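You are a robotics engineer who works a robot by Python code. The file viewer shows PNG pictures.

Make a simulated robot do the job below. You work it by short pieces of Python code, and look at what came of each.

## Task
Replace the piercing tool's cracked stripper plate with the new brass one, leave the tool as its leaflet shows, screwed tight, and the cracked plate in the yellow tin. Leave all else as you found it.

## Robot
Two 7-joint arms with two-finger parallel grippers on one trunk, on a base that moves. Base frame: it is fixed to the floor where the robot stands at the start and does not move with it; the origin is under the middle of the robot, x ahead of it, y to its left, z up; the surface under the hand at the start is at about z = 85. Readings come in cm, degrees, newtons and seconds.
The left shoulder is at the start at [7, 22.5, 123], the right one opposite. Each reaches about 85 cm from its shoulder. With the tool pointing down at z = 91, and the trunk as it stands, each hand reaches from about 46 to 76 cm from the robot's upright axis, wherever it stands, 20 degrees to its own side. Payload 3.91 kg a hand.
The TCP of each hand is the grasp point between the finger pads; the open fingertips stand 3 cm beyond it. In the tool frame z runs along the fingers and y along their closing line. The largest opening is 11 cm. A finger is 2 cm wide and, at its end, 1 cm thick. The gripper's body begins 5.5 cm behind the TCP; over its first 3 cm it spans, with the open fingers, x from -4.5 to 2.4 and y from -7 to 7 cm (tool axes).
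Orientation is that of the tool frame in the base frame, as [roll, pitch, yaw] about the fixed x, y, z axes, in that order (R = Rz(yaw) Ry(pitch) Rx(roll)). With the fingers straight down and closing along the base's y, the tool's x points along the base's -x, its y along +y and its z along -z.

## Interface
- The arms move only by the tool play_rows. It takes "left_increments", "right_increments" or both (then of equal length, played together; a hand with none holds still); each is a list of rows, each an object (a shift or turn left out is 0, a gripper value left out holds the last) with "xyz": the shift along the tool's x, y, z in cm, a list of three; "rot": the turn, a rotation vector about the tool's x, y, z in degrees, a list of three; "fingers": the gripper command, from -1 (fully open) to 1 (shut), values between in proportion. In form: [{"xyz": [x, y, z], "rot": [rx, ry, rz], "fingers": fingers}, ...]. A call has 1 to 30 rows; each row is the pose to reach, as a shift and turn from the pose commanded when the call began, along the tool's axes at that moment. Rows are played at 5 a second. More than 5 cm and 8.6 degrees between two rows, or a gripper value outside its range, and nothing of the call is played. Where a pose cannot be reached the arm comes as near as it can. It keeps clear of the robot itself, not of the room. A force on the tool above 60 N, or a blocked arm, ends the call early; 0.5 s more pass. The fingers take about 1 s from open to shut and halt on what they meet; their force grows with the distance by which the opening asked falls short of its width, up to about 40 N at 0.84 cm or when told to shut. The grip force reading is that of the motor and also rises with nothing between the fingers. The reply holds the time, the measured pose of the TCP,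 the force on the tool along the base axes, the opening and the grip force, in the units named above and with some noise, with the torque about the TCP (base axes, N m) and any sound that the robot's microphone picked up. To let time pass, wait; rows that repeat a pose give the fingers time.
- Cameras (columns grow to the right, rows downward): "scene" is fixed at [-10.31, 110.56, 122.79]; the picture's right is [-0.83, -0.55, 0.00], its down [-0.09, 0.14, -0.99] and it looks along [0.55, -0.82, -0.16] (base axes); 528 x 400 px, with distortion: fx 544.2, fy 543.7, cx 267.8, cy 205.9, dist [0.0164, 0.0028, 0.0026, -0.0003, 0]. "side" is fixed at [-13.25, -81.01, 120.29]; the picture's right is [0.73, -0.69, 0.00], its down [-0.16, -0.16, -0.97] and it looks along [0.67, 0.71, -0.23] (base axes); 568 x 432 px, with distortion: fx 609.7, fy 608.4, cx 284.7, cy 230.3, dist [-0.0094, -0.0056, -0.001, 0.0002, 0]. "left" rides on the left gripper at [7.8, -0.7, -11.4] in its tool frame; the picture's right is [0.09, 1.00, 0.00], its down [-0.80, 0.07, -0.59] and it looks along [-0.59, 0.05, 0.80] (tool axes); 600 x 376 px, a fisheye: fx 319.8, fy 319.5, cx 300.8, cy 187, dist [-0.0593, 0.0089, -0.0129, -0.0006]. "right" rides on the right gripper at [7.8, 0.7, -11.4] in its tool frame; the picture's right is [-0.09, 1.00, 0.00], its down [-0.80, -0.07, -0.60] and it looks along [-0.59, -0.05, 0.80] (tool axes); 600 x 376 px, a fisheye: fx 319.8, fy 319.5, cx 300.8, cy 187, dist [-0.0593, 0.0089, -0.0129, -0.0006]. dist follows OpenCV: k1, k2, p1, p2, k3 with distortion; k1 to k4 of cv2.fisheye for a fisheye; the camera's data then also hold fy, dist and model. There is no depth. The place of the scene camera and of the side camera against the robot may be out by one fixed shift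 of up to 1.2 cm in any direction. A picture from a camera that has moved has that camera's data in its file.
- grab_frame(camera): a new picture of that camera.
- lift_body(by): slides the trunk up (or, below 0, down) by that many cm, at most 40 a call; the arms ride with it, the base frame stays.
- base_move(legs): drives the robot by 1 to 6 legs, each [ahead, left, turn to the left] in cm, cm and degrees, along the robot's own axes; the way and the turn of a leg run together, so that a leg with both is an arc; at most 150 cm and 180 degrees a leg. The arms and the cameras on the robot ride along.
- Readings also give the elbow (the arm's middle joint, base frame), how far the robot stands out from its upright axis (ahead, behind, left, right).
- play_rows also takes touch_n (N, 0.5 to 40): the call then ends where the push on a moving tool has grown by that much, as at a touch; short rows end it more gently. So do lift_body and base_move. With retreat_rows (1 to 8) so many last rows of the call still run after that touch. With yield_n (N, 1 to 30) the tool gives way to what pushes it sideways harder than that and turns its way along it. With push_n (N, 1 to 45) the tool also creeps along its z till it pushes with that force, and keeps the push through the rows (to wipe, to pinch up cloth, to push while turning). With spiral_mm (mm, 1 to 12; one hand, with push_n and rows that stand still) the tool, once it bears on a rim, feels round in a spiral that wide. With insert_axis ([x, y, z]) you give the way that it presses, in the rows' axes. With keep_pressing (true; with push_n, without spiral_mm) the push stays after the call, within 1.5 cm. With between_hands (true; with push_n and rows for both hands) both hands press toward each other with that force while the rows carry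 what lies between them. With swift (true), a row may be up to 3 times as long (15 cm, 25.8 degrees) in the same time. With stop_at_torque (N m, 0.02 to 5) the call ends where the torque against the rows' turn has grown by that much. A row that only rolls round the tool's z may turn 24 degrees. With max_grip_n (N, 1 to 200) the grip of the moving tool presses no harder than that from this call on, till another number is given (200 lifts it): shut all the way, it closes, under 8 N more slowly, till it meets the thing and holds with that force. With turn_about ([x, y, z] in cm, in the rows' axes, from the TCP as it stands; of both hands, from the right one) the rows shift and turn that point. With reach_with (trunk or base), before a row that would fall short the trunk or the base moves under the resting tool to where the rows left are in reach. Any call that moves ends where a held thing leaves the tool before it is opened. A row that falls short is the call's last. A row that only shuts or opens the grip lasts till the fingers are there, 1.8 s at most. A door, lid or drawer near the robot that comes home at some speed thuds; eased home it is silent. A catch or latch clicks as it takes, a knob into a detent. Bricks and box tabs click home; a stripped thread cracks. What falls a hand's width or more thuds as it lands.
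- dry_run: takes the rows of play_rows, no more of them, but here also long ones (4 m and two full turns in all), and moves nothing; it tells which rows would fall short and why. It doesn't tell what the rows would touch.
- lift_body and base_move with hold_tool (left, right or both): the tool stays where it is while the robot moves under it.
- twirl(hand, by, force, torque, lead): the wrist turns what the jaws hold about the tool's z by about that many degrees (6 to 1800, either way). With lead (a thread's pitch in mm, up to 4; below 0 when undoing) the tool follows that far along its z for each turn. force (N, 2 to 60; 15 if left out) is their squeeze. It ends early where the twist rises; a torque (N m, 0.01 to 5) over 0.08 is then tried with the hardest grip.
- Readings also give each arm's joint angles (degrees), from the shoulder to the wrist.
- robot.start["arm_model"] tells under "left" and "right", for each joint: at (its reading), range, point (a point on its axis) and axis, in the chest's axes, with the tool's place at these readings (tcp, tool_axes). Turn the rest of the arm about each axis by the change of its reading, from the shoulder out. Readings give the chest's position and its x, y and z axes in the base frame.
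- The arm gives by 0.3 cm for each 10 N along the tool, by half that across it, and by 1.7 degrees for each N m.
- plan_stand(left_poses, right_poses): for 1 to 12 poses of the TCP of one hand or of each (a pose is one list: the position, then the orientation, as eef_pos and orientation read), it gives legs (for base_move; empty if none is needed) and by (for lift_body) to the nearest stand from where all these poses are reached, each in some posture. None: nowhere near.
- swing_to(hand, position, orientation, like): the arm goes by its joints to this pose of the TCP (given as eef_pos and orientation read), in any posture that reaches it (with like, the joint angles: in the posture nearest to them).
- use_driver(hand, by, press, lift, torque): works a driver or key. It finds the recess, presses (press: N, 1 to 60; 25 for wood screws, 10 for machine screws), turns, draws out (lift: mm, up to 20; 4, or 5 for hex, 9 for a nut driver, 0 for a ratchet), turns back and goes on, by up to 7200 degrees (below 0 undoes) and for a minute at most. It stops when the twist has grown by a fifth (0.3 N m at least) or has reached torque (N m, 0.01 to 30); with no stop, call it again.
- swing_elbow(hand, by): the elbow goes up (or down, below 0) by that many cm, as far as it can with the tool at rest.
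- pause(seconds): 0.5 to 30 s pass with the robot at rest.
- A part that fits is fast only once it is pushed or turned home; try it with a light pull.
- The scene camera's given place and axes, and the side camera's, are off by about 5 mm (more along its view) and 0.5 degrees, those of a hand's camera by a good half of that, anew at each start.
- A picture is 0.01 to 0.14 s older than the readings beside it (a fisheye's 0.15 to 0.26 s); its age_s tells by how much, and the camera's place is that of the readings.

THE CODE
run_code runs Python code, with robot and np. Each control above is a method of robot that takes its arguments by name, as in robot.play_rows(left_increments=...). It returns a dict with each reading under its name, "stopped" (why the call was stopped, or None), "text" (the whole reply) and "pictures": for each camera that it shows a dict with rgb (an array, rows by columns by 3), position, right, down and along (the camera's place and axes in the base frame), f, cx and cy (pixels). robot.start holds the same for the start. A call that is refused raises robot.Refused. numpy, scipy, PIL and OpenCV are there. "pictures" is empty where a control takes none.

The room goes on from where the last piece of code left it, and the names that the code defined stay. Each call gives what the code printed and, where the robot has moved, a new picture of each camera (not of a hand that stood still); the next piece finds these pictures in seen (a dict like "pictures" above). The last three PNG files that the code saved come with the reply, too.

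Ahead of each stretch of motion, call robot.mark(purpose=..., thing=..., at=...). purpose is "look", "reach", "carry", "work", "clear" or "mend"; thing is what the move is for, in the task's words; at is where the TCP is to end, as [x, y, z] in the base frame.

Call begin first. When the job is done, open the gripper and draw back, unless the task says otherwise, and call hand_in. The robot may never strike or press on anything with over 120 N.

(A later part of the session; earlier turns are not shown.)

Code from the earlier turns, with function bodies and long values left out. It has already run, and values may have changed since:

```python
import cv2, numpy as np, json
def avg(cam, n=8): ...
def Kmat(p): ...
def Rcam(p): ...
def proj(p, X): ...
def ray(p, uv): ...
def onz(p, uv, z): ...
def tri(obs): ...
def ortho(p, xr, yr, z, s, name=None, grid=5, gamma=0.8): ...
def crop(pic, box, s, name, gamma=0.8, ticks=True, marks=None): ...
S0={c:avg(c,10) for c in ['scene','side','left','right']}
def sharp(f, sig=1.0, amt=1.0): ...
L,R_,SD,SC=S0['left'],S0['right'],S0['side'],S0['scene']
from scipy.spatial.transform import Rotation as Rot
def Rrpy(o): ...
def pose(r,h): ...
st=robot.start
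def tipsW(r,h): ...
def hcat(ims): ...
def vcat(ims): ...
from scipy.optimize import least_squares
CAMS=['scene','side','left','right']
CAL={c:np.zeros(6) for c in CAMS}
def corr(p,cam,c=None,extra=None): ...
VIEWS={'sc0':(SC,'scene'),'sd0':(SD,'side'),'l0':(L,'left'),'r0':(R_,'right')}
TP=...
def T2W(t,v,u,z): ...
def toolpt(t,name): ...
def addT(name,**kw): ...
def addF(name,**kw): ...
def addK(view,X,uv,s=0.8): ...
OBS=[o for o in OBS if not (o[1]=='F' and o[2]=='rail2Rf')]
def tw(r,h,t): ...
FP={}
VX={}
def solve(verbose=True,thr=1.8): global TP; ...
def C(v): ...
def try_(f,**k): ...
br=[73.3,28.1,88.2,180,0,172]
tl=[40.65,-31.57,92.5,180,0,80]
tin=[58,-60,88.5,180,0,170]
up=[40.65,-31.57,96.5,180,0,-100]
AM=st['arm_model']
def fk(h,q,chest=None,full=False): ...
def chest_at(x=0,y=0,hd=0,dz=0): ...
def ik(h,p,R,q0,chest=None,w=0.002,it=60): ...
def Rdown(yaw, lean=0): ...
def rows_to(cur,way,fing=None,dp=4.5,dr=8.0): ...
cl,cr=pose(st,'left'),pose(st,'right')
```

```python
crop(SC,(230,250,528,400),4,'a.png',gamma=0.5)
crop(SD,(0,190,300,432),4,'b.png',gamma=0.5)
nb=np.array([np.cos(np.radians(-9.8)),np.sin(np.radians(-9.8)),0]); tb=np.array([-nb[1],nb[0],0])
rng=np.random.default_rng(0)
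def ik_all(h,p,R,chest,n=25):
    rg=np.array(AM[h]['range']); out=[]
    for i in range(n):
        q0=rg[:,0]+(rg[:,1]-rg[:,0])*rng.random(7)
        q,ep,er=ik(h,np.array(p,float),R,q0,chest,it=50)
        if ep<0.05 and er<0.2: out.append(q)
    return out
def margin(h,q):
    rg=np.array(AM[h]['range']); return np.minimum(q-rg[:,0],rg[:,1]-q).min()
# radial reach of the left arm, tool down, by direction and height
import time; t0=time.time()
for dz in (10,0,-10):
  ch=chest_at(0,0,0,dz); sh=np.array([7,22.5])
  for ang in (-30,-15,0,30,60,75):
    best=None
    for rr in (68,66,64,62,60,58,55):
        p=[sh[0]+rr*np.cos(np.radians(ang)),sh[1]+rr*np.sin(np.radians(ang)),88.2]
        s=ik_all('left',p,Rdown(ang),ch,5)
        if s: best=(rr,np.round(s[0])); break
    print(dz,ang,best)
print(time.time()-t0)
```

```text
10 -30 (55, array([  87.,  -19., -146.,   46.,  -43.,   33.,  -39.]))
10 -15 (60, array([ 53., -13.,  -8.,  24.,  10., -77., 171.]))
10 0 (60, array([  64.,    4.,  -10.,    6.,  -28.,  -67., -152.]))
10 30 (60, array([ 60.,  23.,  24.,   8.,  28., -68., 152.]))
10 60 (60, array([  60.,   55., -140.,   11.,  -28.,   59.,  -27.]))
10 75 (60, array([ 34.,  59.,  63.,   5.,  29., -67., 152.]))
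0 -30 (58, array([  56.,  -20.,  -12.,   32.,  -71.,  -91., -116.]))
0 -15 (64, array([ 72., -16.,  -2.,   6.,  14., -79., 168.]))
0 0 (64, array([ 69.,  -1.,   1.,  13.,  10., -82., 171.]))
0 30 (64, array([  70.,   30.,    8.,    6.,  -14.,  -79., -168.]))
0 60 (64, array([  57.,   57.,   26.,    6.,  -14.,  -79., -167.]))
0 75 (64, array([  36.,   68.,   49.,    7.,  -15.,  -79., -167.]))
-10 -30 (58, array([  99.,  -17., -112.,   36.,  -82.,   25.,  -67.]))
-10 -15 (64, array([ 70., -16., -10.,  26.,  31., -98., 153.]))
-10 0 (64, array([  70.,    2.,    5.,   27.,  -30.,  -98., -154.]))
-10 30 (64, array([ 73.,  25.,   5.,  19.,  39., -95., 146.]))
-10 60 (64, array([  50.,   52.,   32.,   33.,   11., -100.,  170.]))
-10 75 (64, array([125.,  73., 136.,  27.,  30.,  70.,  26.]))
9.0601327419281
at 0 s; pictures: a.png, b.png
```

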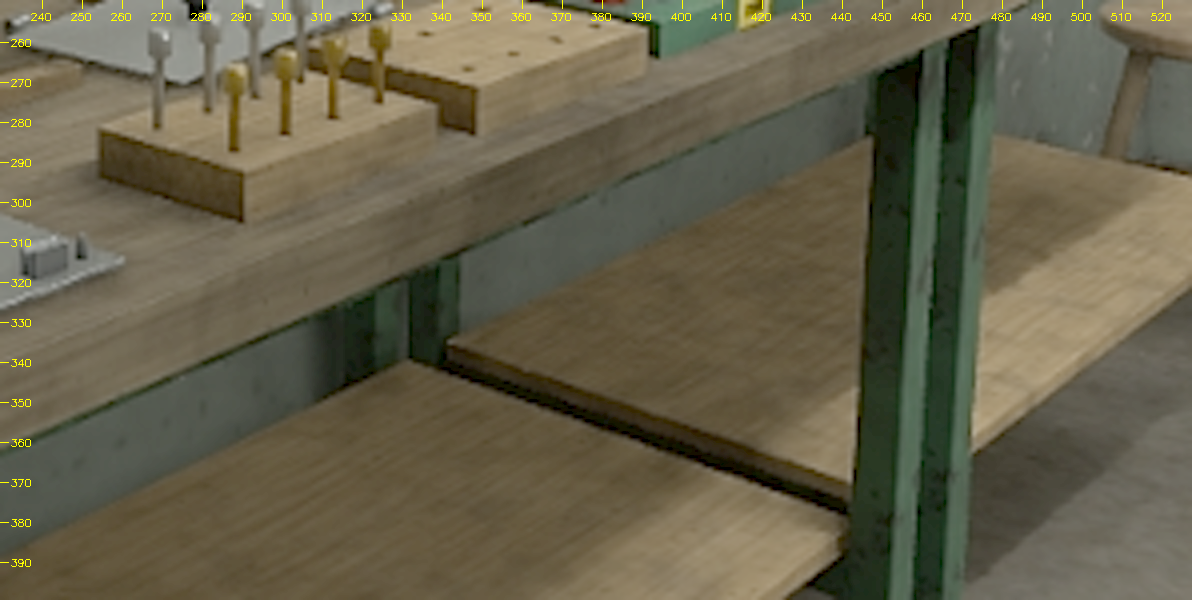

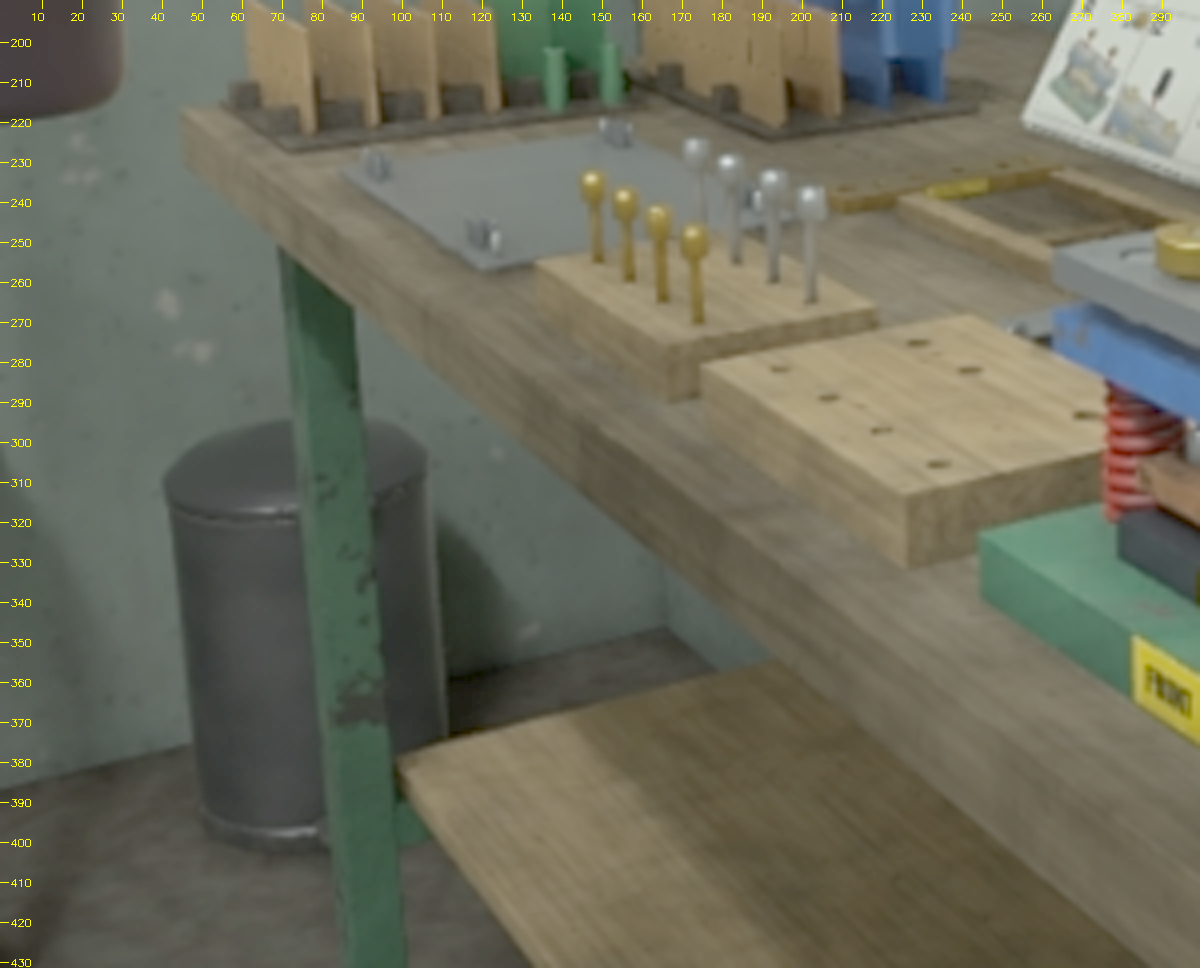

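```python
e=onz(C('sd0'),[(45.5,217),(150,298),(299,410)],85); print(e,e@nb,e@tb)
e=onz(C('sc0'),[(230,341),(330,298),(440,259)],85); print(e,e@nb,e@tb)
def onn(p,uv,n):
    d=ray(p,uv); t=(n-p['position']@nb)/(d@nb); return p['position']+d*t[:,None]
for n in (42,45,48,51):
    a=onn(C('sd0'),[(98.5,379.5),(131,431)],n); b=onn(C('sc0'),[(441,384),(474,361),(527,322)],n); c=onn(C('sc0'),[(455,300),(462,300)],n)
    print(n,np.round(a[:,2]),np.round(a@tb),np.round(b[:,2]),np.round(b@tb),np.round(c@tb))
a=onz(C('sc0'),[(441,384),(331,339.5)],22); print(a@nb,a@tb)
# trunk's underside
print(tri([(C('sd0'),(30,205)),(C('sc0'),(473,205))]))
tool=np.array([40.65,-31.57,0]); 
def shoulder(h,x,y,hd): 
    R=Rot.from_euler('z',hd,degrees=True).as_matrix(); return np.array([x,y,0])+R@np.array([7,22.5 if h=='left' else -22.5,0])
for n in (0,4,8):
  for hd in (-25,-35,-45,-55):
    best=None
    for t in np.arange(-35,0,1.):
        b=n*nb+t*tb; s=shoulder('left',b[0],b[1],hd); d1=np.linalg.norm(s-[73.3,28.1,0]); d2=np.linalg.norm(s-[58,-59.5,0])
        if best is None or max(d1,d2)<best[0]:
            sr=shoulder('right',b[0],b[1],hd)
            best=(max(d1,d2),t,np.round(b[:2],1),round(np.linalg.norm(s-tool),1),round(np.linalg.norm(sr-tool),1),
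              [round(np.degrees(np.arctan2(*(np.array(p)-s[:2])[::-1]))-hd) for p in ([73.3,28.1],tool[:2],[58,-59.5])],round(np.degrees(np.arctan2(*(tool[:2]-sr[:2])[::-1]))-hd))
    print(n,hd,best)
```

```text
[[ 50.61094804  81.59391327  85.        ]
 [ 36.67294796   5.03787757  85.        ]
 [ 29.22345099 -37.90981332  85.        ]] [35.98436884 35.28031797 35.24962977] [ 89.01775072  11.20644845 -32.38252052]
[[ 42.8550611   42.65833032  85.        ]
 [ 38.97217777  13.7647109   85.        ]
 [ 29.31222123 -30.6818276   85.        ]] [34.96886266 36.06060724 34.10683283] [ 49.33019412  20.1972897  -25.24489676]
42 [42. 39.] [72. 48.] [38. 38. 37.] [ -48.  -73. -126.] [-54. -59.]
45 [36. 33.] [84. 57.] [35. 34. 33.] [ -54.  -80. -136.] [-61. -67.]
48 [31. 27.] [95. 66.] [31. 30. 30.] [ -61.  -88. -146.] [-68. -74.]
51 [25. 21.] [106.  76.] [28. 27. 26.] [ -67.  -96. -156.] [-75. -81.]
[ 55.7963614 110.4240762] [-77.82222657 -81.6930947 ]
(array([ 15.6428046 ,  -2.69955906, 104.73849298]), [array([-0.3,  0.8]), array([-0.3, -0.5])])
0 -25 (70.54472722426719, -24.0, array([ -4.1, -23.6]), 38.4, 50.3, [54, -16, -24], 43)
0 -35 (68.2766486374349, -22.0, array([ -3.7, -21.7]), 35.4, 53.1, [66, -8, -15], 49)
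0 -45 (66.22504652556542, -19.0, array([ -3.2, -18.7]), 33.1, 55.4, [78, -1, -7], 53)
0 -55 (64.37980697570464, -15.0, array([ -2.6, -14.8]), 31.7, 57.6, [89, 6, 1], 57)
4 -25 (67.49477408283325, -24.0, array([ -0.1, -24.3]), 35.1, 46.8, [56, -20, -26], 45)
4 -35 (65.3102690265578, -22.0, array([  0.2, -22.4]), 32.2, 49.4, [68, -12, -18], 51)
4 -45 (63.33793983287141, -19.0, array([  0.7, -19.4]), 30.0, 51.6, [80, -5, -9], 55)
4 -55 (61.56048089532888, -15.0, array([  1.4, -15.5]), 28.7, 53.7, [91, 1, -1], 58)
8 -25 (64.54866782389186, -24.0, array([  3.8, -25. ]), 31.9, 43.4, [59, -24, -29], 48)
8 -35 (62.45928058729921, -22.0, array([  4.1, -23. ]), 29.1, 45.8, [71, -17, -20], 53)
8 -45 (60.577491341517074, -19.0, array([  4.6, -20.1]), 27.1, 47.9, [83, -11, -12], 56)
8 -55 (58.87806102360467, -15.0, array([  5.3, -16.1]), 26.0, 49.8, [94, -5, -4], 59)
at 0 s; pictures: none, as the robot has not moved
```

```python
def eqv(stand,p,R):
    # pose that, from the present stand, is the same relative to the robot
    x,y,hd,dz=stand; Rz=Rot.from_euler('z',hd,degrees=True).as_matrix()
    return Rz.T@(np.array(p,float)-[x,y,dz]), Rz.T@R
def long_rows(cur,way):
    p0,R0=cur
    return [{'xyz':(R0.T@(np.array(p)-p0)).tolist(),'rot':np.degrees(Rot.from_matrix(R0.T@R).as_rotvec()).tolist()} for p,R in way]
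def short(t): 
    return t.replace('; with reach_with the robot looks for a place from which the rows are in reach','').replace(' (1 is at the shoulder)','')
def leftway(lean,tinyaw=-25,tinp=(57.5,-59)):
    return [([40.65,-31.57,106],Rdown(260,lean)),([40.65,-31.57,92.5],Rdown(260,lean)),([40.65,-31.57,103],Rdown(260,lean)),
            ([*tinp,98],Rdown(tinyaw,lean)),([*tinp,88.5],Rdown(tinyaw,lean)),([*tinp,98],Rdown(tinyaw,lean)),
            ([60,-15,108],Rdown(-10,lean)),([73.3,28.1,98],Rdown(-8,lean)),([73.3,28.1,88.2],Rdown(-8,lean)),([73.3,28.1,98],Rdown(-8,lean)),
            ([55,-5,104],Rdown(-50,lean)),([40.65,-31.57,103],Rdown(260,lean)),([40.65,-31.57,92.5],Rdown(260,lean))]
for n,t,hd in [(8,-22,-35),(8,-20,-42),(5,-20,-45),(10,-23,-32),(10,-24,-38)]:
    b=n*nb+t*tb
    for dz in (0,-8,8):
        S=(b[0],b[1],hd,dz)
        way=[eqv(S,*w) for w in leftway(0)]
        print((n,t,hd,dz),short(try_(robot.dry_run,left_increments=long_rows(cl,way))))
```

```text
(8, -22, -35, 0) left hand would fall short: row 4, 5, 6, 7, 8, 9, 10, 11, 12 (row 4: joint 3, 7 at its end; short by 19.8 cm and 174.0 degrees; another posture of the arm reaches the last pose)
(8, -22, -35, -8) left hand would fall short: row 4, 5, 6, 7, 8, 9, 10, 11, 12 (row 4: joint 3, 7 at its end; short by 19.8 cm and 174.0 degrees; another posture of the arm reaches the last pose)
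(8, -22, -35, 8) left hand would fall short: row 4, 5, 6, 7, 8, 9, 10, 11, 12 (row 4: joint 3, 7 at its end; short by 20.0 cm and 176.0 degrees; another posture of the arm reaches the last pose)
(8, -20, -42, 0) left hand would fall short: row 4, 5, 6, 7, 8, 9, 10, 11, 12 (row 4: joint 3, 7 at its end; short by 19.9 cm and 174.0 degrees; another posture of the arm reaches the last pose)
(8, -20, -42, -8) left hand would fall short: row 4, 5, 6, 7, 8, 9, 10, 11, 12 (row 4: joint 3, 7 at its end; short by 19.9 cm and 174.0 degrees; another posture of the arm reaches the last pose)
(8, -20, -42, 8) left hand would fall short: row 4, 5, 6, 7, 8, 9, 10, 11, 12 (row 4: joint 3, 7 at its end; short by 20.0 cm and 175.0 degrees; another posture of the arm reaches the last pose)
(5, -20, -45, 0) left hand would fall short: row 4, 5, 6, 7, 8, 9, 10, 11, 12 (row 4: joint 3, 7 at its end; short by 20.6 cm and 180.0 degrees; another posture of the arm reaches the last pose)
(5, -20, -45, -8) left hand would fall short: row 4, 5, 6, 7, 8, 9, 10, 11, 12 (row 4: joint 3, 7 at its end; short by 20.7 cm and 181.0 degrees; another posture of the arm reaches the last pose)
(5, -20, -45, 8) left hand would fall short: row 4, 5, 6, 7, 8, 9, 10, 11, 12 (row 4: joint 3, 7 at its end; short by 20.6 cm and 181.0 degrees; another posture of the arm reaches the last pose)
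(10, -23, -32, 0) left hand would fall short: row 4, 5, 6, 7, 8, 9, 10, 11, 12 (row 4: joint 3, 7 at its end; short by 19.4 cm and 169.0 degrees; another posture of the arm reaches the last pose)
(10, -23, -32, -8) left hand would fall short: row 4, 5, 6, 7, 8, 9, 10, 11, 12 (row 4: joint 3, 7 at its end; short by 19.3 cm and 168.0 degrees; another posture of the arm reaches the last pose)
(10, -23, -32, 8) left hand would fall short: row 4, 5, 6, 7, 8, 9, 10, 11, 12 (row 4: joint 3, 7 at its end; short by 19.7 cm and 172.0 degrees; another posture of the arm reaches the last pose)
(10, -24, -38, 0) left hand would fall short: row 4, 5, 6, 7, 8, 9, 10, 11, 12 (row 4: joint 3, 7 at its end; short by 19.8 cm and 173.0 degrees; another posture of the arm reaches the last pose)
(10, -24, -38, -8) left hand would fall short: row 4, 5, 6, 7, 8, 9, 10, 11, 12 (row 4: joint 3, 7 at its end; short by 19.8 cm and 173.0 degrees; another posture of the arm reaches the last pose)
(10, -24, -38, 8) left hand would fall short: row 4, 5, 6, 7, 8, 9, 10, 11, 12 (row 4: joint 3, 7 at its end; short by 19.9 cm and 175.0 degrees; another posture of the arm reaches the last pose)
at 0 s; pictures: scene, side
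```

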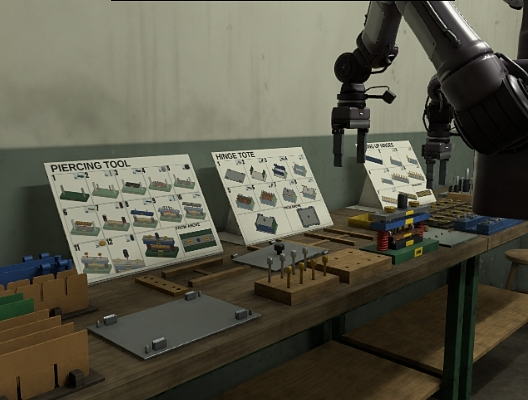

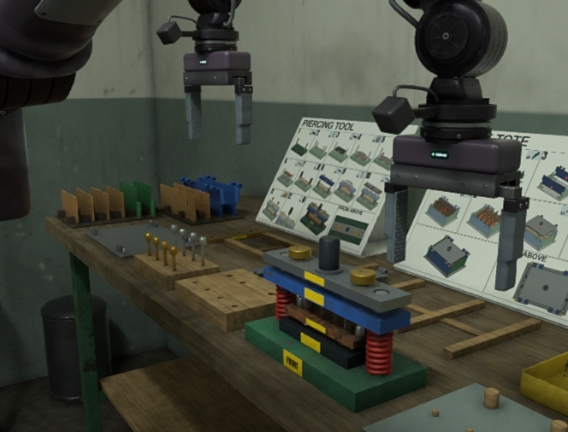

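```python
def long_rows(cur,way):
    p0,R0=cur; rows=[]; prev=np.zeros(3)
    for p,R in way:
        rv=np.degrees(Rot.from_matrix(R0.T@R).as_rotvec()); a=np.linalg.norm(rv)
        if a>1e-6:
            c=[rv,rv*(a-360)/a]; rv=min(c,key=lambda v:np.linalg.norm(v-prev))
        prev=rv
        rows.append({'xyz':(R0.T@(np.array(p)-p0)).tolist(),'rot':rv.tolist()})
    return rows
for n,t,hd in [(8,-22,-35),(8,-20,-42),(5,-20,-45),(10,-23,-32),(10,-24,-38)]:
    b=n*nb+t*tb
    for dz in (0,-8,8):
        S=(b[0],b[1],hd,dz)
        way=[eqv(S,*w) for w in leftway(0)]
        print((n,t,hd,dz),short(try_(robot.dry_run,left_increments=long_rows(cl,way))))
```

```text
(8, -22, -35, 0) left hand would fall short: row 7, 8, 9, 10, 11, 12 (row 7: joint 3, 5 at its end; short by 2.0 cm and 1.0 degrees; another posture of the arm reaches the last pose)
(8, -22, -35, -8) left hand would fall short: row 4, 6, 7, 8, 9, 10, 11, 12 (row 4: joint 3 at its end; short by 0.5 cm and 1.0 degrees; another posture of the arm reaches the last pose)
(8, -22, -35, 8) left hand would fall short: row 5, 6, 8, 9, 10, 11, 12 (row 5: joint 3 at its end; short by 9.3 cm and 0.0 degrees; another posture of the arm reaches the last pose)
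(8, -20, -42, 0) left hand would fall short: row 7, 8, 9, 10, 11, 12 (row 7: joint 3, 5 at its end; short by 6.6 cm and 3.0 degrees; another posture of the arm reaches the last pose)
(8, -20, -42, -8) left hand would fall short: row 7, 8, 9, 10, 11, 12 (row 7: joint 3, 5 at its end; short by 9.9 cm and 3.0 degrees; another posture of the arm reaches the last pose)
(8, -20, -42, 8) left hand would fall short: row 5, 7, 8, 9, 10, 11, 12 (row 5: joint 3 at its end; short by 2.1 cm and 0.0 degrees; another posture of the arm reaches the last pose)
(5, -20, -45, 0) left hand would fall short: row 7, 8, 9, 10, 11, 12 (row 7: joint 3, 5 at its end; short by 8.4 cm and 3.0 degrees; another posture of the arm reaches the last pose)
(5, -20, -45, -8) left hand would fall short: row 4, 6, 7, 8, 9, 10, 11, 12 (row 4: joint 3 at its end; short by 0.5 cm and 1.0 degrees; another posture of the arm reaches the last pose)
(5, -20, -45, 8) left hand would fall short: row 5, 7, 8, 9, 10, 11, 12 (row 5: joint 3 at its end; short by 4.7 cm and 0.0 degrees; another posture of the arm reaches the last pose)
(10, -23, -32, 0) left hand would fall short: row 7, 8, 9, 10, 11, 12 (row 7: joint 3, 5 at its end; short by 0.9 cm and 0.0 degrees; another posture of the arm reaches the last pose)
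(10, -23, -32, -8) left hand would fall short: row 7, 8, 9, 10, 11, 12 (row 7: joint 3, 5 at its end; short by 3.9 cm and 1.0 degrees; another posture of the arm reaches the last pose)
(10, -23, -32, 8) left hand would fall short: row 5, 6, 8, 9, 10, 11, 12 (row 5: the arm would meet the robot's body; short by 7.1 cm and 0.0 degrees; another posture of the arm reaches the last pose)
(10, -24, -38, 0) left hand would fall short: row 7, 8, 9, 10, 11, 12 (row 7: joint 3, 5 at its end; short by 7.4 cm and 3.0 degrees; another posture of the arm reaches the last pose)
(10, -24, -38, -8) left hand would fall short: row 7, 8, 9, 10, 11, 12 (row 7: joint 3, 5 at its end; short by 10.5 cm and 3.0 degrees; another posture of the arm reaches the last pose)
(10, -24, -38, 8) left hand would fall short: row 7, 8, 9, 10, 11, 12 (row 7: joint 3, 5 at its end; short by 3.6 cm and 1.0 degrees; another posture of the arm reaches the last pose)
at 0 s; pictures: scene, side
```

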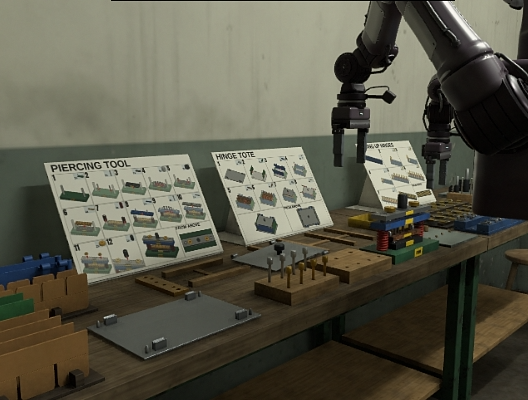

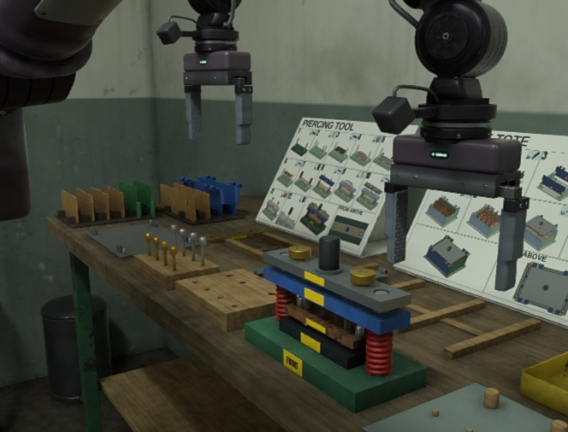

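```python
def leftway2(S,rmid,zmid,tinyaw=-25,tinp=(57.5,-58.5),ztin=88.5):
    sh=shoulder('left',S[0],S[1],S[2])
    def pol(a,r,z): return [sh[0]+r*np.cos(np.radians(a)),sh[1]+r*np.sin(np.radians(a)),z]
    return [([40.65,-31.57,106],Rdown(260)),([40.65,-31.57,92.5],Rdown(260)),([40.65,-31.57,103],Rdown(260)),
            ([*tinp,94],Rdown(tinyaw)),([*tinp,ztin],Rdown(tinyaw)),([*tinp,94],Rdown(tinyaw)),
            (pol(-30,rmid,zmid),Rdown(-20)),(pol(-5,rmid,zmid),Rdown(-15)),(pol(18,rmid,zmid),Rdown(-10)),
            ([73.3,28.1,95],Rdown(-8)),([73.3,28.1,88.2],Rdown(-8)),([73.3,28.1,94],Rdown(-8)),
            (pol(10,rmid-4,zmid),Rdown(-30)),(pol(-20,rmid-12,max(zmid,100)),Rdown(-70)),([40.65,-31.57,103],Rdown(260)),([40.65,-31.57,92.5],Rdown(260))]
import re
def brief(t):
    t=short(t); return t.replace('hand would fall short: ','').replace('another posture of the arm reaches the last pose','alt').replace(' degrees','deg')
for n,t,hd in [(8,-22,-35),(8,-20,-42),(10,-23,-32),(10,-22,-38)]:
    b=n*nb+t*tb
    for dz in (0,4):
      for rmid,zmid in ((52,96),(56,98),(45,96)):
        S=(b[0],b[1],hd,dz)
        way=[eqv(S,*w) for w in leftway2(S,rmid,zmid)]
        print((n,t,hd,dz,rmid,zmid),brief(try_(robot.dry_run,left_increments=long_rows(cl,way))))
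```

```text
(8, -22, -35, 0, 52, 96) left row 10, 12, 13, 14, 15, 16 (row 10: joint 3 at its end; short by 2.4 cm and 0.0deg; alt)
(8, -22, -35, 0, 56, 98) left row 10, 12, 13, 14, 15, 16 (row 10: joint 3 at its end; short by 3.9 cm and 1.0deg; alt)
(8, -22, -35, 0, 45, 96) left row 9, 10, 11, 12, 13, 14, 15, 16 (row 9: joint 3, 5 at its end; short by 9.0 cm and 2.0deg; alt)
(8, -22, -35, 4, 52, 96) left row 5 (row 5: joint 3 at its end; short by 3.5 cm and 0.0deg; alt)
(8, -22, -35, 4, 56, 98) left row 5 (row 5: joint 3 at its end; short by 3.5 cm and 0.0deg; alt)
(8, -22, -35, 4, 45, 96) left row 5 (row 5: joint 3 at its end; short by 3.5 cm and 0.0deg; alt)
(8, -20, -42, 0, 52, 96) left row 9, 10, 11, 13, 14, 15, 16 (row 9: joint 3, 5 at its end; short by 6.3 cm and 2.0deg; alt)
(8, -20, -42, 0, 56, 98) left row 10, 13, 14, 15, 16 (row 10: joint 3, 5 at its end; short by 19.6 cm and 2.0deg; alt)
(8, -20, -42, 0, 45, 96) left row 9, 10, 11, 12, 13, 14, 15, 16 (row 9: joint 3, 5 at its end; short by 13.8 cm and 4.0deg; alt)
(8, -20, -42, 4, 52, 96) every row is in reach
(8, -20, -42, 4, 56, 98) every row is in reach
(8, -20, -42, 4, 45, 96) left row 14 (row 14: joint 5 at its end; short by 8.2 cm and 15.0deg; alt)
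(10, -23, -32, 0, 52, 96) left row 10, 12, 13, 14, 15, 16 (row 10: joint 3 at its end; short by 1.5 cm and 0.0deg; alt)
(10, -23, -32, 0, 56, 98) left row 10, 12, 13, 14, 15, 16 (row 10: joint 3 at its end; short by 2.4 cm and 0.0deg; alt)
(10, -23, -32, 0, 45, 96) left row 9, 10, 11, 12, 13, 14, 15, 16 (row 9: joint 3, 5 at its end; short by 6.6 cm and 2.0deg; alt)
(10, -23, -32, 4, 52, 96) every row is in reach
(10, -23, -32, 4, 56, 98) every row is in reach
(10, -23, -32, 4, 45, 96) every row is in reach
(10, -22, -38, 0, 52, 96) left row 9, 10, 13, 14, 15, 16 (row 9: joint 3, 5 at its end; short by 1.8 cm and 0.0deg; alt)
(10, -22, -38, 0, 56, 98) left row 13 (row 13: joint 3, 5 at its end; short by 18.1 cm and 13.0deg; alt)
(10, -22, -38, 0, 45, 96) left row 9, 10, 11, 12, 13, 14, 15 (row 9: joint 3, 5 at its end; short by 11.1 cm and 4.0deg; alt)
(10, -22, -38, 4, 52, 96) every row is in reach
(10, -22, -38, 4, 56, 98) every row is in reach
(10, -22, -38, 4, 45, 96) left row 14 (row 14: joint 5 at its end; short by 12.2 cm and 23.0deg; alt)
at 0 s; pictures: scene, side
```

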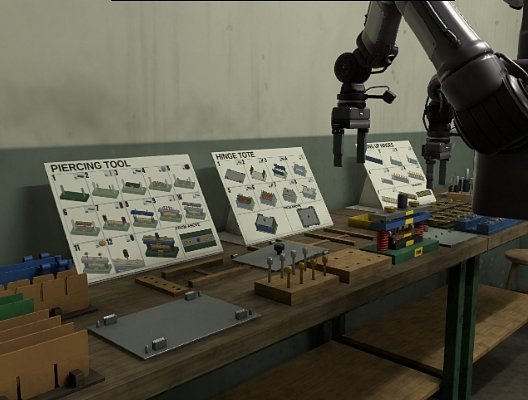

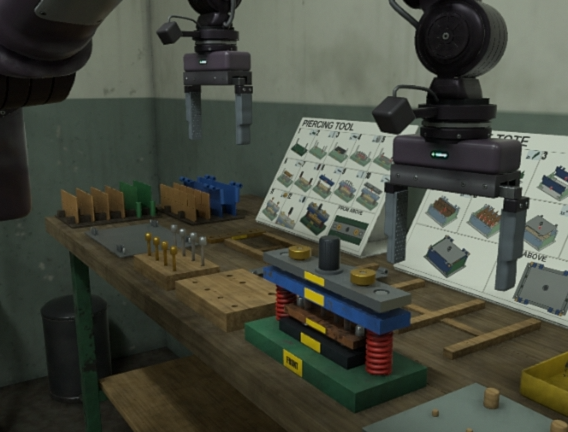

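```python
for n,t,hd,dz in [(10,-23,-32,5),(10,-23,-35,5),(10,-22,-38,5),(9,-22,-35,6),(11,-23,-33,6),(11,-23,-33,8)]:
    b=n*nb+t*tb; S=(b[0],b[1],hd,dz)
    rway=[([40.65,-31.57,108],Rdown(260)),([40.65,-31.57,96.4],Rdown(260)),([40.65,-31.57,103],Rdown(260))]+[eqv(S,*w) for w in [([31,-62,108],Rdown(260)),([40.65,-31.57,108],Rdown(260)),([40.65,-31.57,96.4],Rdown(260))]]
    lway=[([44.2,5,114.3],Rdown(200))]*3+[eqv(S,[40.65,-31.57,106],Rdown(260))]+[eqv(S,[52,0,104],Rdown(280))]*2
    print((n,t,hd,dz),brief(try_(robot.dry_run,left_increments=long_rows(cl,lway),right_increments=long_rows(cr,rway))))
    way=[eqv(S,*w) for w in leftway2(S,52,96)]
    print('    ',brief(try_(robot.dry_run,left_increments=long_rows(cl,way))))
    print('    aside in robot frame',eqv(S,[31,-62,108],np.eye(3))[0], 'tool',eqv(S,tool,np.eye(3))[0])
```

```text
(10, -23, -32, 5) left row 5, 6 (row 5: joint 3, 4, 5 at its end; short by 16.8 cm and 10.0deg; alt)
right row 5, 6 (row 5: joint 1, 2 at its end; short by 22.4 cm and 0.0deg; alt)
     left row 5 (row 5: the arm would meet the robot's body; short by 1.0 cm and 0.0deg; alt)
    aside in robot frame [ 41.19544142 -18.63486919 103.        ] tool [33.25366234 12.28495528 -5.        ]
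(10, -23, -35, 5) left row 5, 6 (row 5: joint 4, 5 at its end; short by 25.1 cm and 14.0deg; alt)
right row 5, 6 (row 5: joint 1, 2 at its end; short by 24.9 cm and 0.0deg; the last pose is in reach with the trunk moved by 5.0 cm)
     every row is in reach
    aside in robot frame [ 42.1142582  -16.45332793 103.        ] tool [32.56514447 14.00848139 -5.        ]
(10, -22, -38, 5) left row 5, 6 (row 5: joint 4, 5 at its end; short by 27.3 cm and 16.0deg; alt)
right row 5, 6 (row 5: joint 1, 2 at its end; short by 26.8 cm and 0.0deg; the last pose is in reach with the trunk moved by 5.0 cm)
     every row is in reach
    aside in robot frame [ 43.39019348 -15.10799269 103.        ] tool [32.25991856 14.81230778 -5.        ]
(9, -22, -35, 6) left row 5, 6 (row 5: joint 3, 4, 5 at its end; short by 17.6 cm and 11.0deg; alt)
right row 5, 6 (row 5: joint 1, 2 at its end; short by 25.0 cm and 0.0deg; alt)
     left row 5 (row 5: joint 3 at its end; short by 1.9 cm and 0.0deg; alt)
    aside in robot frame [ 43.44486454 -16.93237569 102.        ] tool [33.89575081 13.52943363 -6.        ]
(11, -23, -33, 6) left row 5, 6 (row 5: joint 4, 5 at its end; short by 25.1 cm and 14.0deg; alt)
right row 5, 6 (row 5: joint 1, 2 at its end; short by 22.7 cm and 0.0deg; alt)
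     every row is in reach
    aside in robot frame [ 40.59525512 -18.30701333 102.        ] tool [32.11506027 12.46949874 -6.        ]
(11, -23, -33, 8) left row 5, 6 (row 5: joint 4, 5 at its end; short by 23.1 cm and 13.0deg; alt)
right row 5, 6 (row 5: joint 1, 2 at its end; short by 23.2 cm and 0.0deg; alt)
     every row is in reach
    aside in robot frame [ 40.59525512 -18.30701333 100.        ] tool [32.11506027 12.46949874 -8.        ]
at 0 s; pictures: scene, side
```

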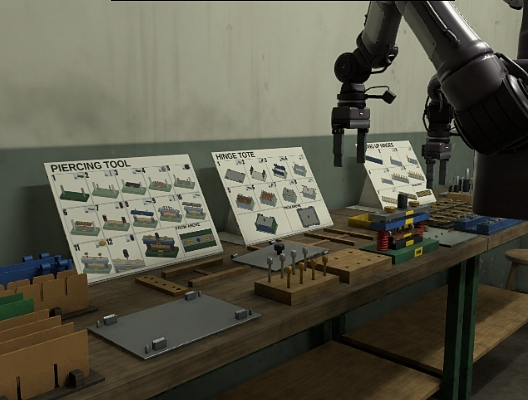

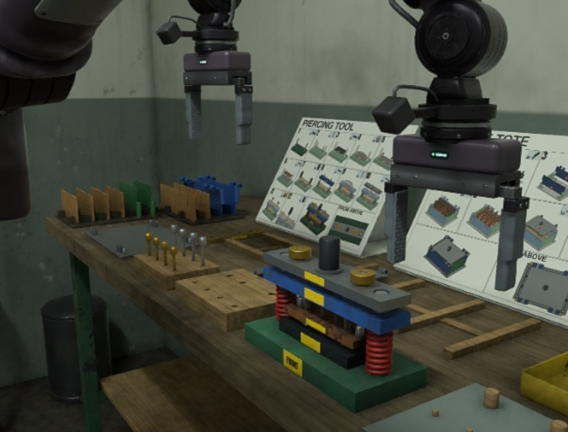

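```python
def mount(h):
    a=np.radians(5)*(1 if h=='left' else -1); s,c=0.5955,np.sqrt(1-0.5955**2)
    M=np.array([[np.sin(a),np.cos(a),0],[-c*np.cos(a),c*np.sin(a),-s],[-s*np.cos(a),s*np.sin(a),c]])
    return np.array([7.83*np.cos(a),-7.83*np.sin(a),-11.4]),M
def campose(p,h):
    o,M=mount(h); R=Rcam(p).T@M; R=Rot.from_matrix(R).as_matrix()
    return np.array(p['position'])-R@o,R
def now(h):
    return campose(robot.grab_frame(camera=h)['pictures'][h],h)
def rpy(R): return np.round(Rot.from_matrix(R).as_euler('xyz',degrees=True),2)
def fing(op): return float(np.clip(1-2*op/11,-1,1))
def path_rows(cur,way,f0=None,f1=None,vmax=3.5,wmax=7.5,smooth=True,hold=0,n=None):
    # smooth, eased rows through way points
    from scipy.ndimage import gaussian_filter1d
    p0,R0=cur; K=[np.zeros(6)]+[np.r_[r['xyz'],r['rot']] for r in long_rows(cur,way)]; K=np.array(K)
    seg=np.array([max(np.linalg.norm(d[:3])/vmax,np.linalg.norm(d[3:])/wmax,1e-6) for d in np.diff(K,axis=0)]); s=np.r_[0,np.cumsum(seg)]
    u=np.linspace(0,s[-1],400); D=np.stack([np.interp(u,s,K[:,i]) for i in range(6)],1)
    if smooth and len(way)>1:
        sg=0.45/(u[1]-u[0]); pad=int(min(399,4*sg))
        E=np.vstack([2*D[0]-D[pad:0:-1],D,2*D[-1]-D[-2:-pad-2:-1]]); D=gaussian_filter1d(E,sg,axis=0,mode='nearest')[pad:pad+400]; D[0]=K[0]; D[-1]=K[-1]
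    N=n or int(np.ceil(s[-1]))+1
    w=np.ones(N)
    if N>=3: w[0]=0.55; w[-1]=0.45
    t=np.cumsum(w)/w.sum()*s[-1]
    rows=[]
    for k,tt in enumerate(t):
        v=np.array([np.interp(tt,u,D[:,i]) for i in range(6)]); r={'xyz':v[:3].tolist(),'rot':v[3:].tolist()}
        if f1 is not None: r['fingers']=float(f1 if f0 is None else f0+(f1-f0)*min(1,(k+1)/max(1,N-1)))
        rows.append(r)
    return rows+[dict(rows[-1]) for _ in range(hold)]
LOG=[]
def report(r,h):
    LOG.append(r)
    p,R=now(h)
    print('stopped:',r['stopped'],'| t',r['time'],'| cam tcp',np.round(p,2),rpy(R),'| read',r[h+'_eef_pos'],r[h+'_orientation'])
    print('  F',r[h+'_ft_force'],'T',r[h+'_torque'],'open',r[h+'_opening'],'grip',r[h+'_grip_force'],'q',r[h+'_joint angles'])
    known=('time','left_','right_','trunk travel','robot x','stands out','chest ')
    ex=[l for l in r['text'].split('\n') if not l.startswith(known)]
    if ex: print('  ',ex)
for h in('left','right'): p,R=now(h); print(h,p,rpy(R))
# refit with the quieter tool poses
st2=dict(st)
for h in('left','right'):
    p,R=now(h); st2[h+'_eef_pos']=p; st2[h+'_orientation']=Rot.from_matrix(R).as_euler('xyz',degrees=True)
OBS=[o for o in OBS if o[1]!='K']
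for v,h,d in (('l0','left',{(1,-5.5):(193.3,123.3),(-1,-5.5):(196.3,156.5),(1,5.5):(405.3,140),(-1,5.5):(397.5,170.5)}),
              ('r0','right',{(1,-5.5):(196.3,136.5),(-1,-5.5):(204,165.5),(1,5.5):(403.5,119.3),(-1,5.5):(401,151.5)}),
              ('sd0','right',{(1,5.5):(394,263),(-1,5.5):(404.7,259.7),(1,-5.5):(494.7,289)}),
              ('sd0','left',{(1,5.5):(192,139),(-1,5.5):(200.7,138),(1,-5.5):(235.5,144)}),
              ('sc0','left',{(-1,-5.5):(356.3,162.3),(1,-5.5):(364,162.5),(-1,6.4):(333.5,166)}),
              ('sc0','right',{(-1,-5.5):(438,184),(1,-5.5):(444.5,184.3)})):
    for (x,y),uv in d.items(): addK(v,tw(st2,h,(x,y,3)),uv,1.0 if v in('l0','r0') else 0.8)
solve()
tgt=[TP['x'],TP['y'],106]
rows=path_rows(now('right'),[(tgt,Rdown(270+TP['yaw']))],f0=-1,f1=fing(7.5))
print(len(rows),brief(try_(robot.dry_run,right_increments=rows)))
robot.mark(purpose='reach',thing="piercing tool's upper half",at=[TP['x'],TP['y'],96.6])
r=robot.play_rows(right_increments=rows); report(r,'right')
```

```text
left [ 44.08867188  -5.04501738 114.43368342] [ 179.85   -0.21 -179.98]
right [ 37.04004391 -50.44812884 104.76597538] [179.95  -0.1  179.96]
scene [-0.36  0.14 -0.51 -0.24  0.01 -0.28]
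side [-0.04  0.67  0.17 -0.24 -0.15  0.3 ]
left [ 0.08 -0.23 -0.03 -0.11 -0.01  0.04]
right [-0.    0.09 -0.41  0.04  0.2   0.27]
{'x': (40.56, 0.05), 'y': (-31.77, 0.04), 'yaw': (-9.84, 0.11), 'z0': (85.01, 0.1), 'zb': (87.4, 0.08), 'bl': (11.97, 0.04), 'bw': (5.44, 0.04), 'gl': (12.0, 0.03), 'gw': (2.26, 0.02), 'zg': (97.08, 0.06), 'zgb': (95.91, 0.08), 'zbt': (94.99, 0.08), 'zbb': (93.42, 0.07), 'nut': (6.43, 0.05), 'zn': (98.58, 0.06), 'zs': (101.32, 0.07), 'pil': (9.59, 0.07), 'zp': (97.01, 0.1), 'dl': (7.27, 0.04), 'dw': (2.72, 0.04), 'zd': (88.88, 0.09), 'sl': (7.27, 0.06), 'sw': (1.95, 0.05), 'zsb': (89.75, 0.09), 'zst': (90.66, 0.09), 'dow': (6.12, 0.1), 'zdow': (91.92, 0.09)}
{'brNL': [66.42, 30.96, 85.78], 'brNR': [65.82, 26.98, 85.74], 'matBL': [47.69, -48.7, 85.61], 'pegL': [43.98, -52.62, 87.38], 'pegR': [42.66, -60.45, 87.34], 'rail1Ln': [52.67, -41.19, 85.96], 'rail1Rf': [70.92, -45.98, 86.03], 'rail1Rn': [52.45, -42.7, 85.98], 'rail3nL': [67.4, 24.35, 86.31], 'rail3nR': [64.25, 6.67, 86.16], 'tinNL': [49.85, -53.13, 87.9]}
rms 0.504618667906767
[('sd0', 'brNR', array([-0.8,  1.9]))]
12 every row is in reach
stopped: None | t 3.4 | cam tcp [ 40.24 -31.64 106.03] [-179.97   -0.01  -99.79] | read [40.36, -31.5, 106.01] [-179.9, 0.1, -99.8]
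  F [-0.2, 0.4, -0.7] T [-0.02, 0.02, 0.03] open 7.52 grip 0.1 q [-16.7, 133.8, 16.5, 122.4, -60.3, 30.9, 63.6]
   ["right joints allow a turn about the tool's z of: [110.0, -240.0]"]
at 3 s; pictures: scene, right, side
```

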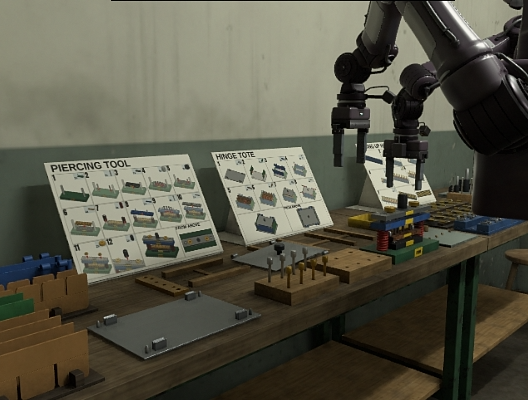

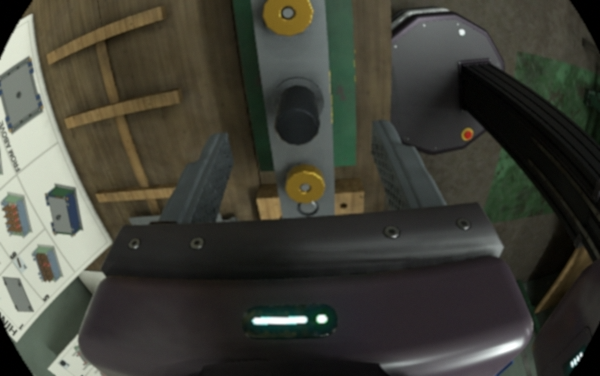

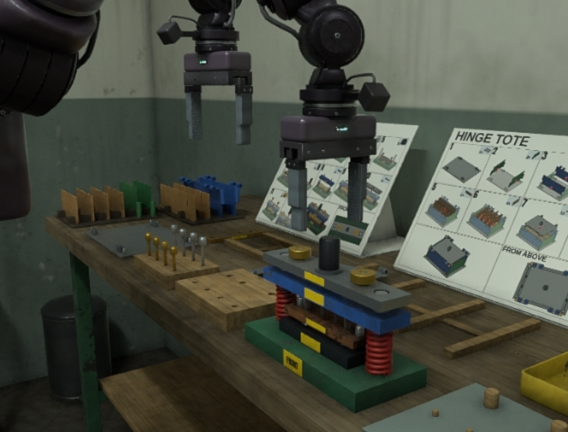

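```python
print(r['text'])
for i in range(3): print(now('right')[0],now('left')[0], r['pictures'].keys())
R1=avg('right',6); SD1=avg('side',10); L1=avg('left',4)
VIEWS['r1']=(R1,'right')
names=['nutL','nutR','shank','pilL','g_FL','g_BL','base_FL','base_BL']
m=proj(C('r1'),[toolpt(TP,n) for n in names]); print(dict(zip(names,np.round(m,1).tolist())))
crop(R1,(200,0,400,115),6,'a.png',gamma=0.7,marks=m)
crop(R1,(200,110,400,230),6,'b.png',gamma=0.7,marks=m)
crop(SD1,(270,150,390,270),8,'c.png',gamma=0.6)
```

```text
time: 3.4
left_eef_pos: [44.23, -4.92, 114.27]
left_orientation: [179.9, -0.2, -180.0]
left_ft_force: [-0.3, 0.6, 0.8]
left_torque: [0.01, -0.03, -0.01]
left_opening: 11.01
left_grip_force: 0.1
left_joint angles: [146.2, -2.3, -124.3, 93.0, -48.9, 54.2, -171.7]
left_elbow: [24.34, 19.68, 147.19]
right_eef_pos: [40.36, -31.5, 106.01]
right_orientation: [-179.9, 0.1, -99.8]
right_ft_force: [-0.2, 0.4, -0.7]
right_torque: [-0.02, 0.02, 0.03]
right_opening: 7.52
right_grip_force: 0.1
right_joint angles: [-16.7, 133.8, 16.5, 122.4, -60.3, 30.9, 63.6]
right_elbow: [14.85, -44.08, 142.53]
right joints allow a turn about the tool's z of: [110.0, -240.0]
trunk travel left (down, up): [-72.5, 21.5]
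robot x, y, heading: [-0.14, -0.04, 0.3]
stands out: [48.8, 26.5, 28.7, 52.1]
chest position: [0.47, -0.25, 123.05]
chest axes: [[1.0, 0.0, -0.0035], [0.0, 1.0, 0.0018], [0.0035, -0.0018, 1.0]]
[ 40.2441564  -31.64207789 106.02917494] [ 44.11802598  -5.07408825 114.41715059] dict_keys([])
[ 40.2441564  -31.64207789 106.02917494] [ 44.11802598  -5.07408825 114.41715059] dict_keys([])
[ 40.2441564  -31.64207789 106.02917494] [ 44.11802598  -5.07408825 114.41715059] dict_keys([])
{'nutL': [302.7, 188.3], 'nutR': [283.8, 12.5], 'shank': [293.6, 127.2], 'pilL': [305.6, 206.9], 'g_FL': [332.9, 225.9], 'g_BL': [282.7, 229.4], 'base_FL': [353.4, 165.0], 'base_BL': [258.7, 172.1]}
at 3 s; pictures: a.png, b.png, c.png
```

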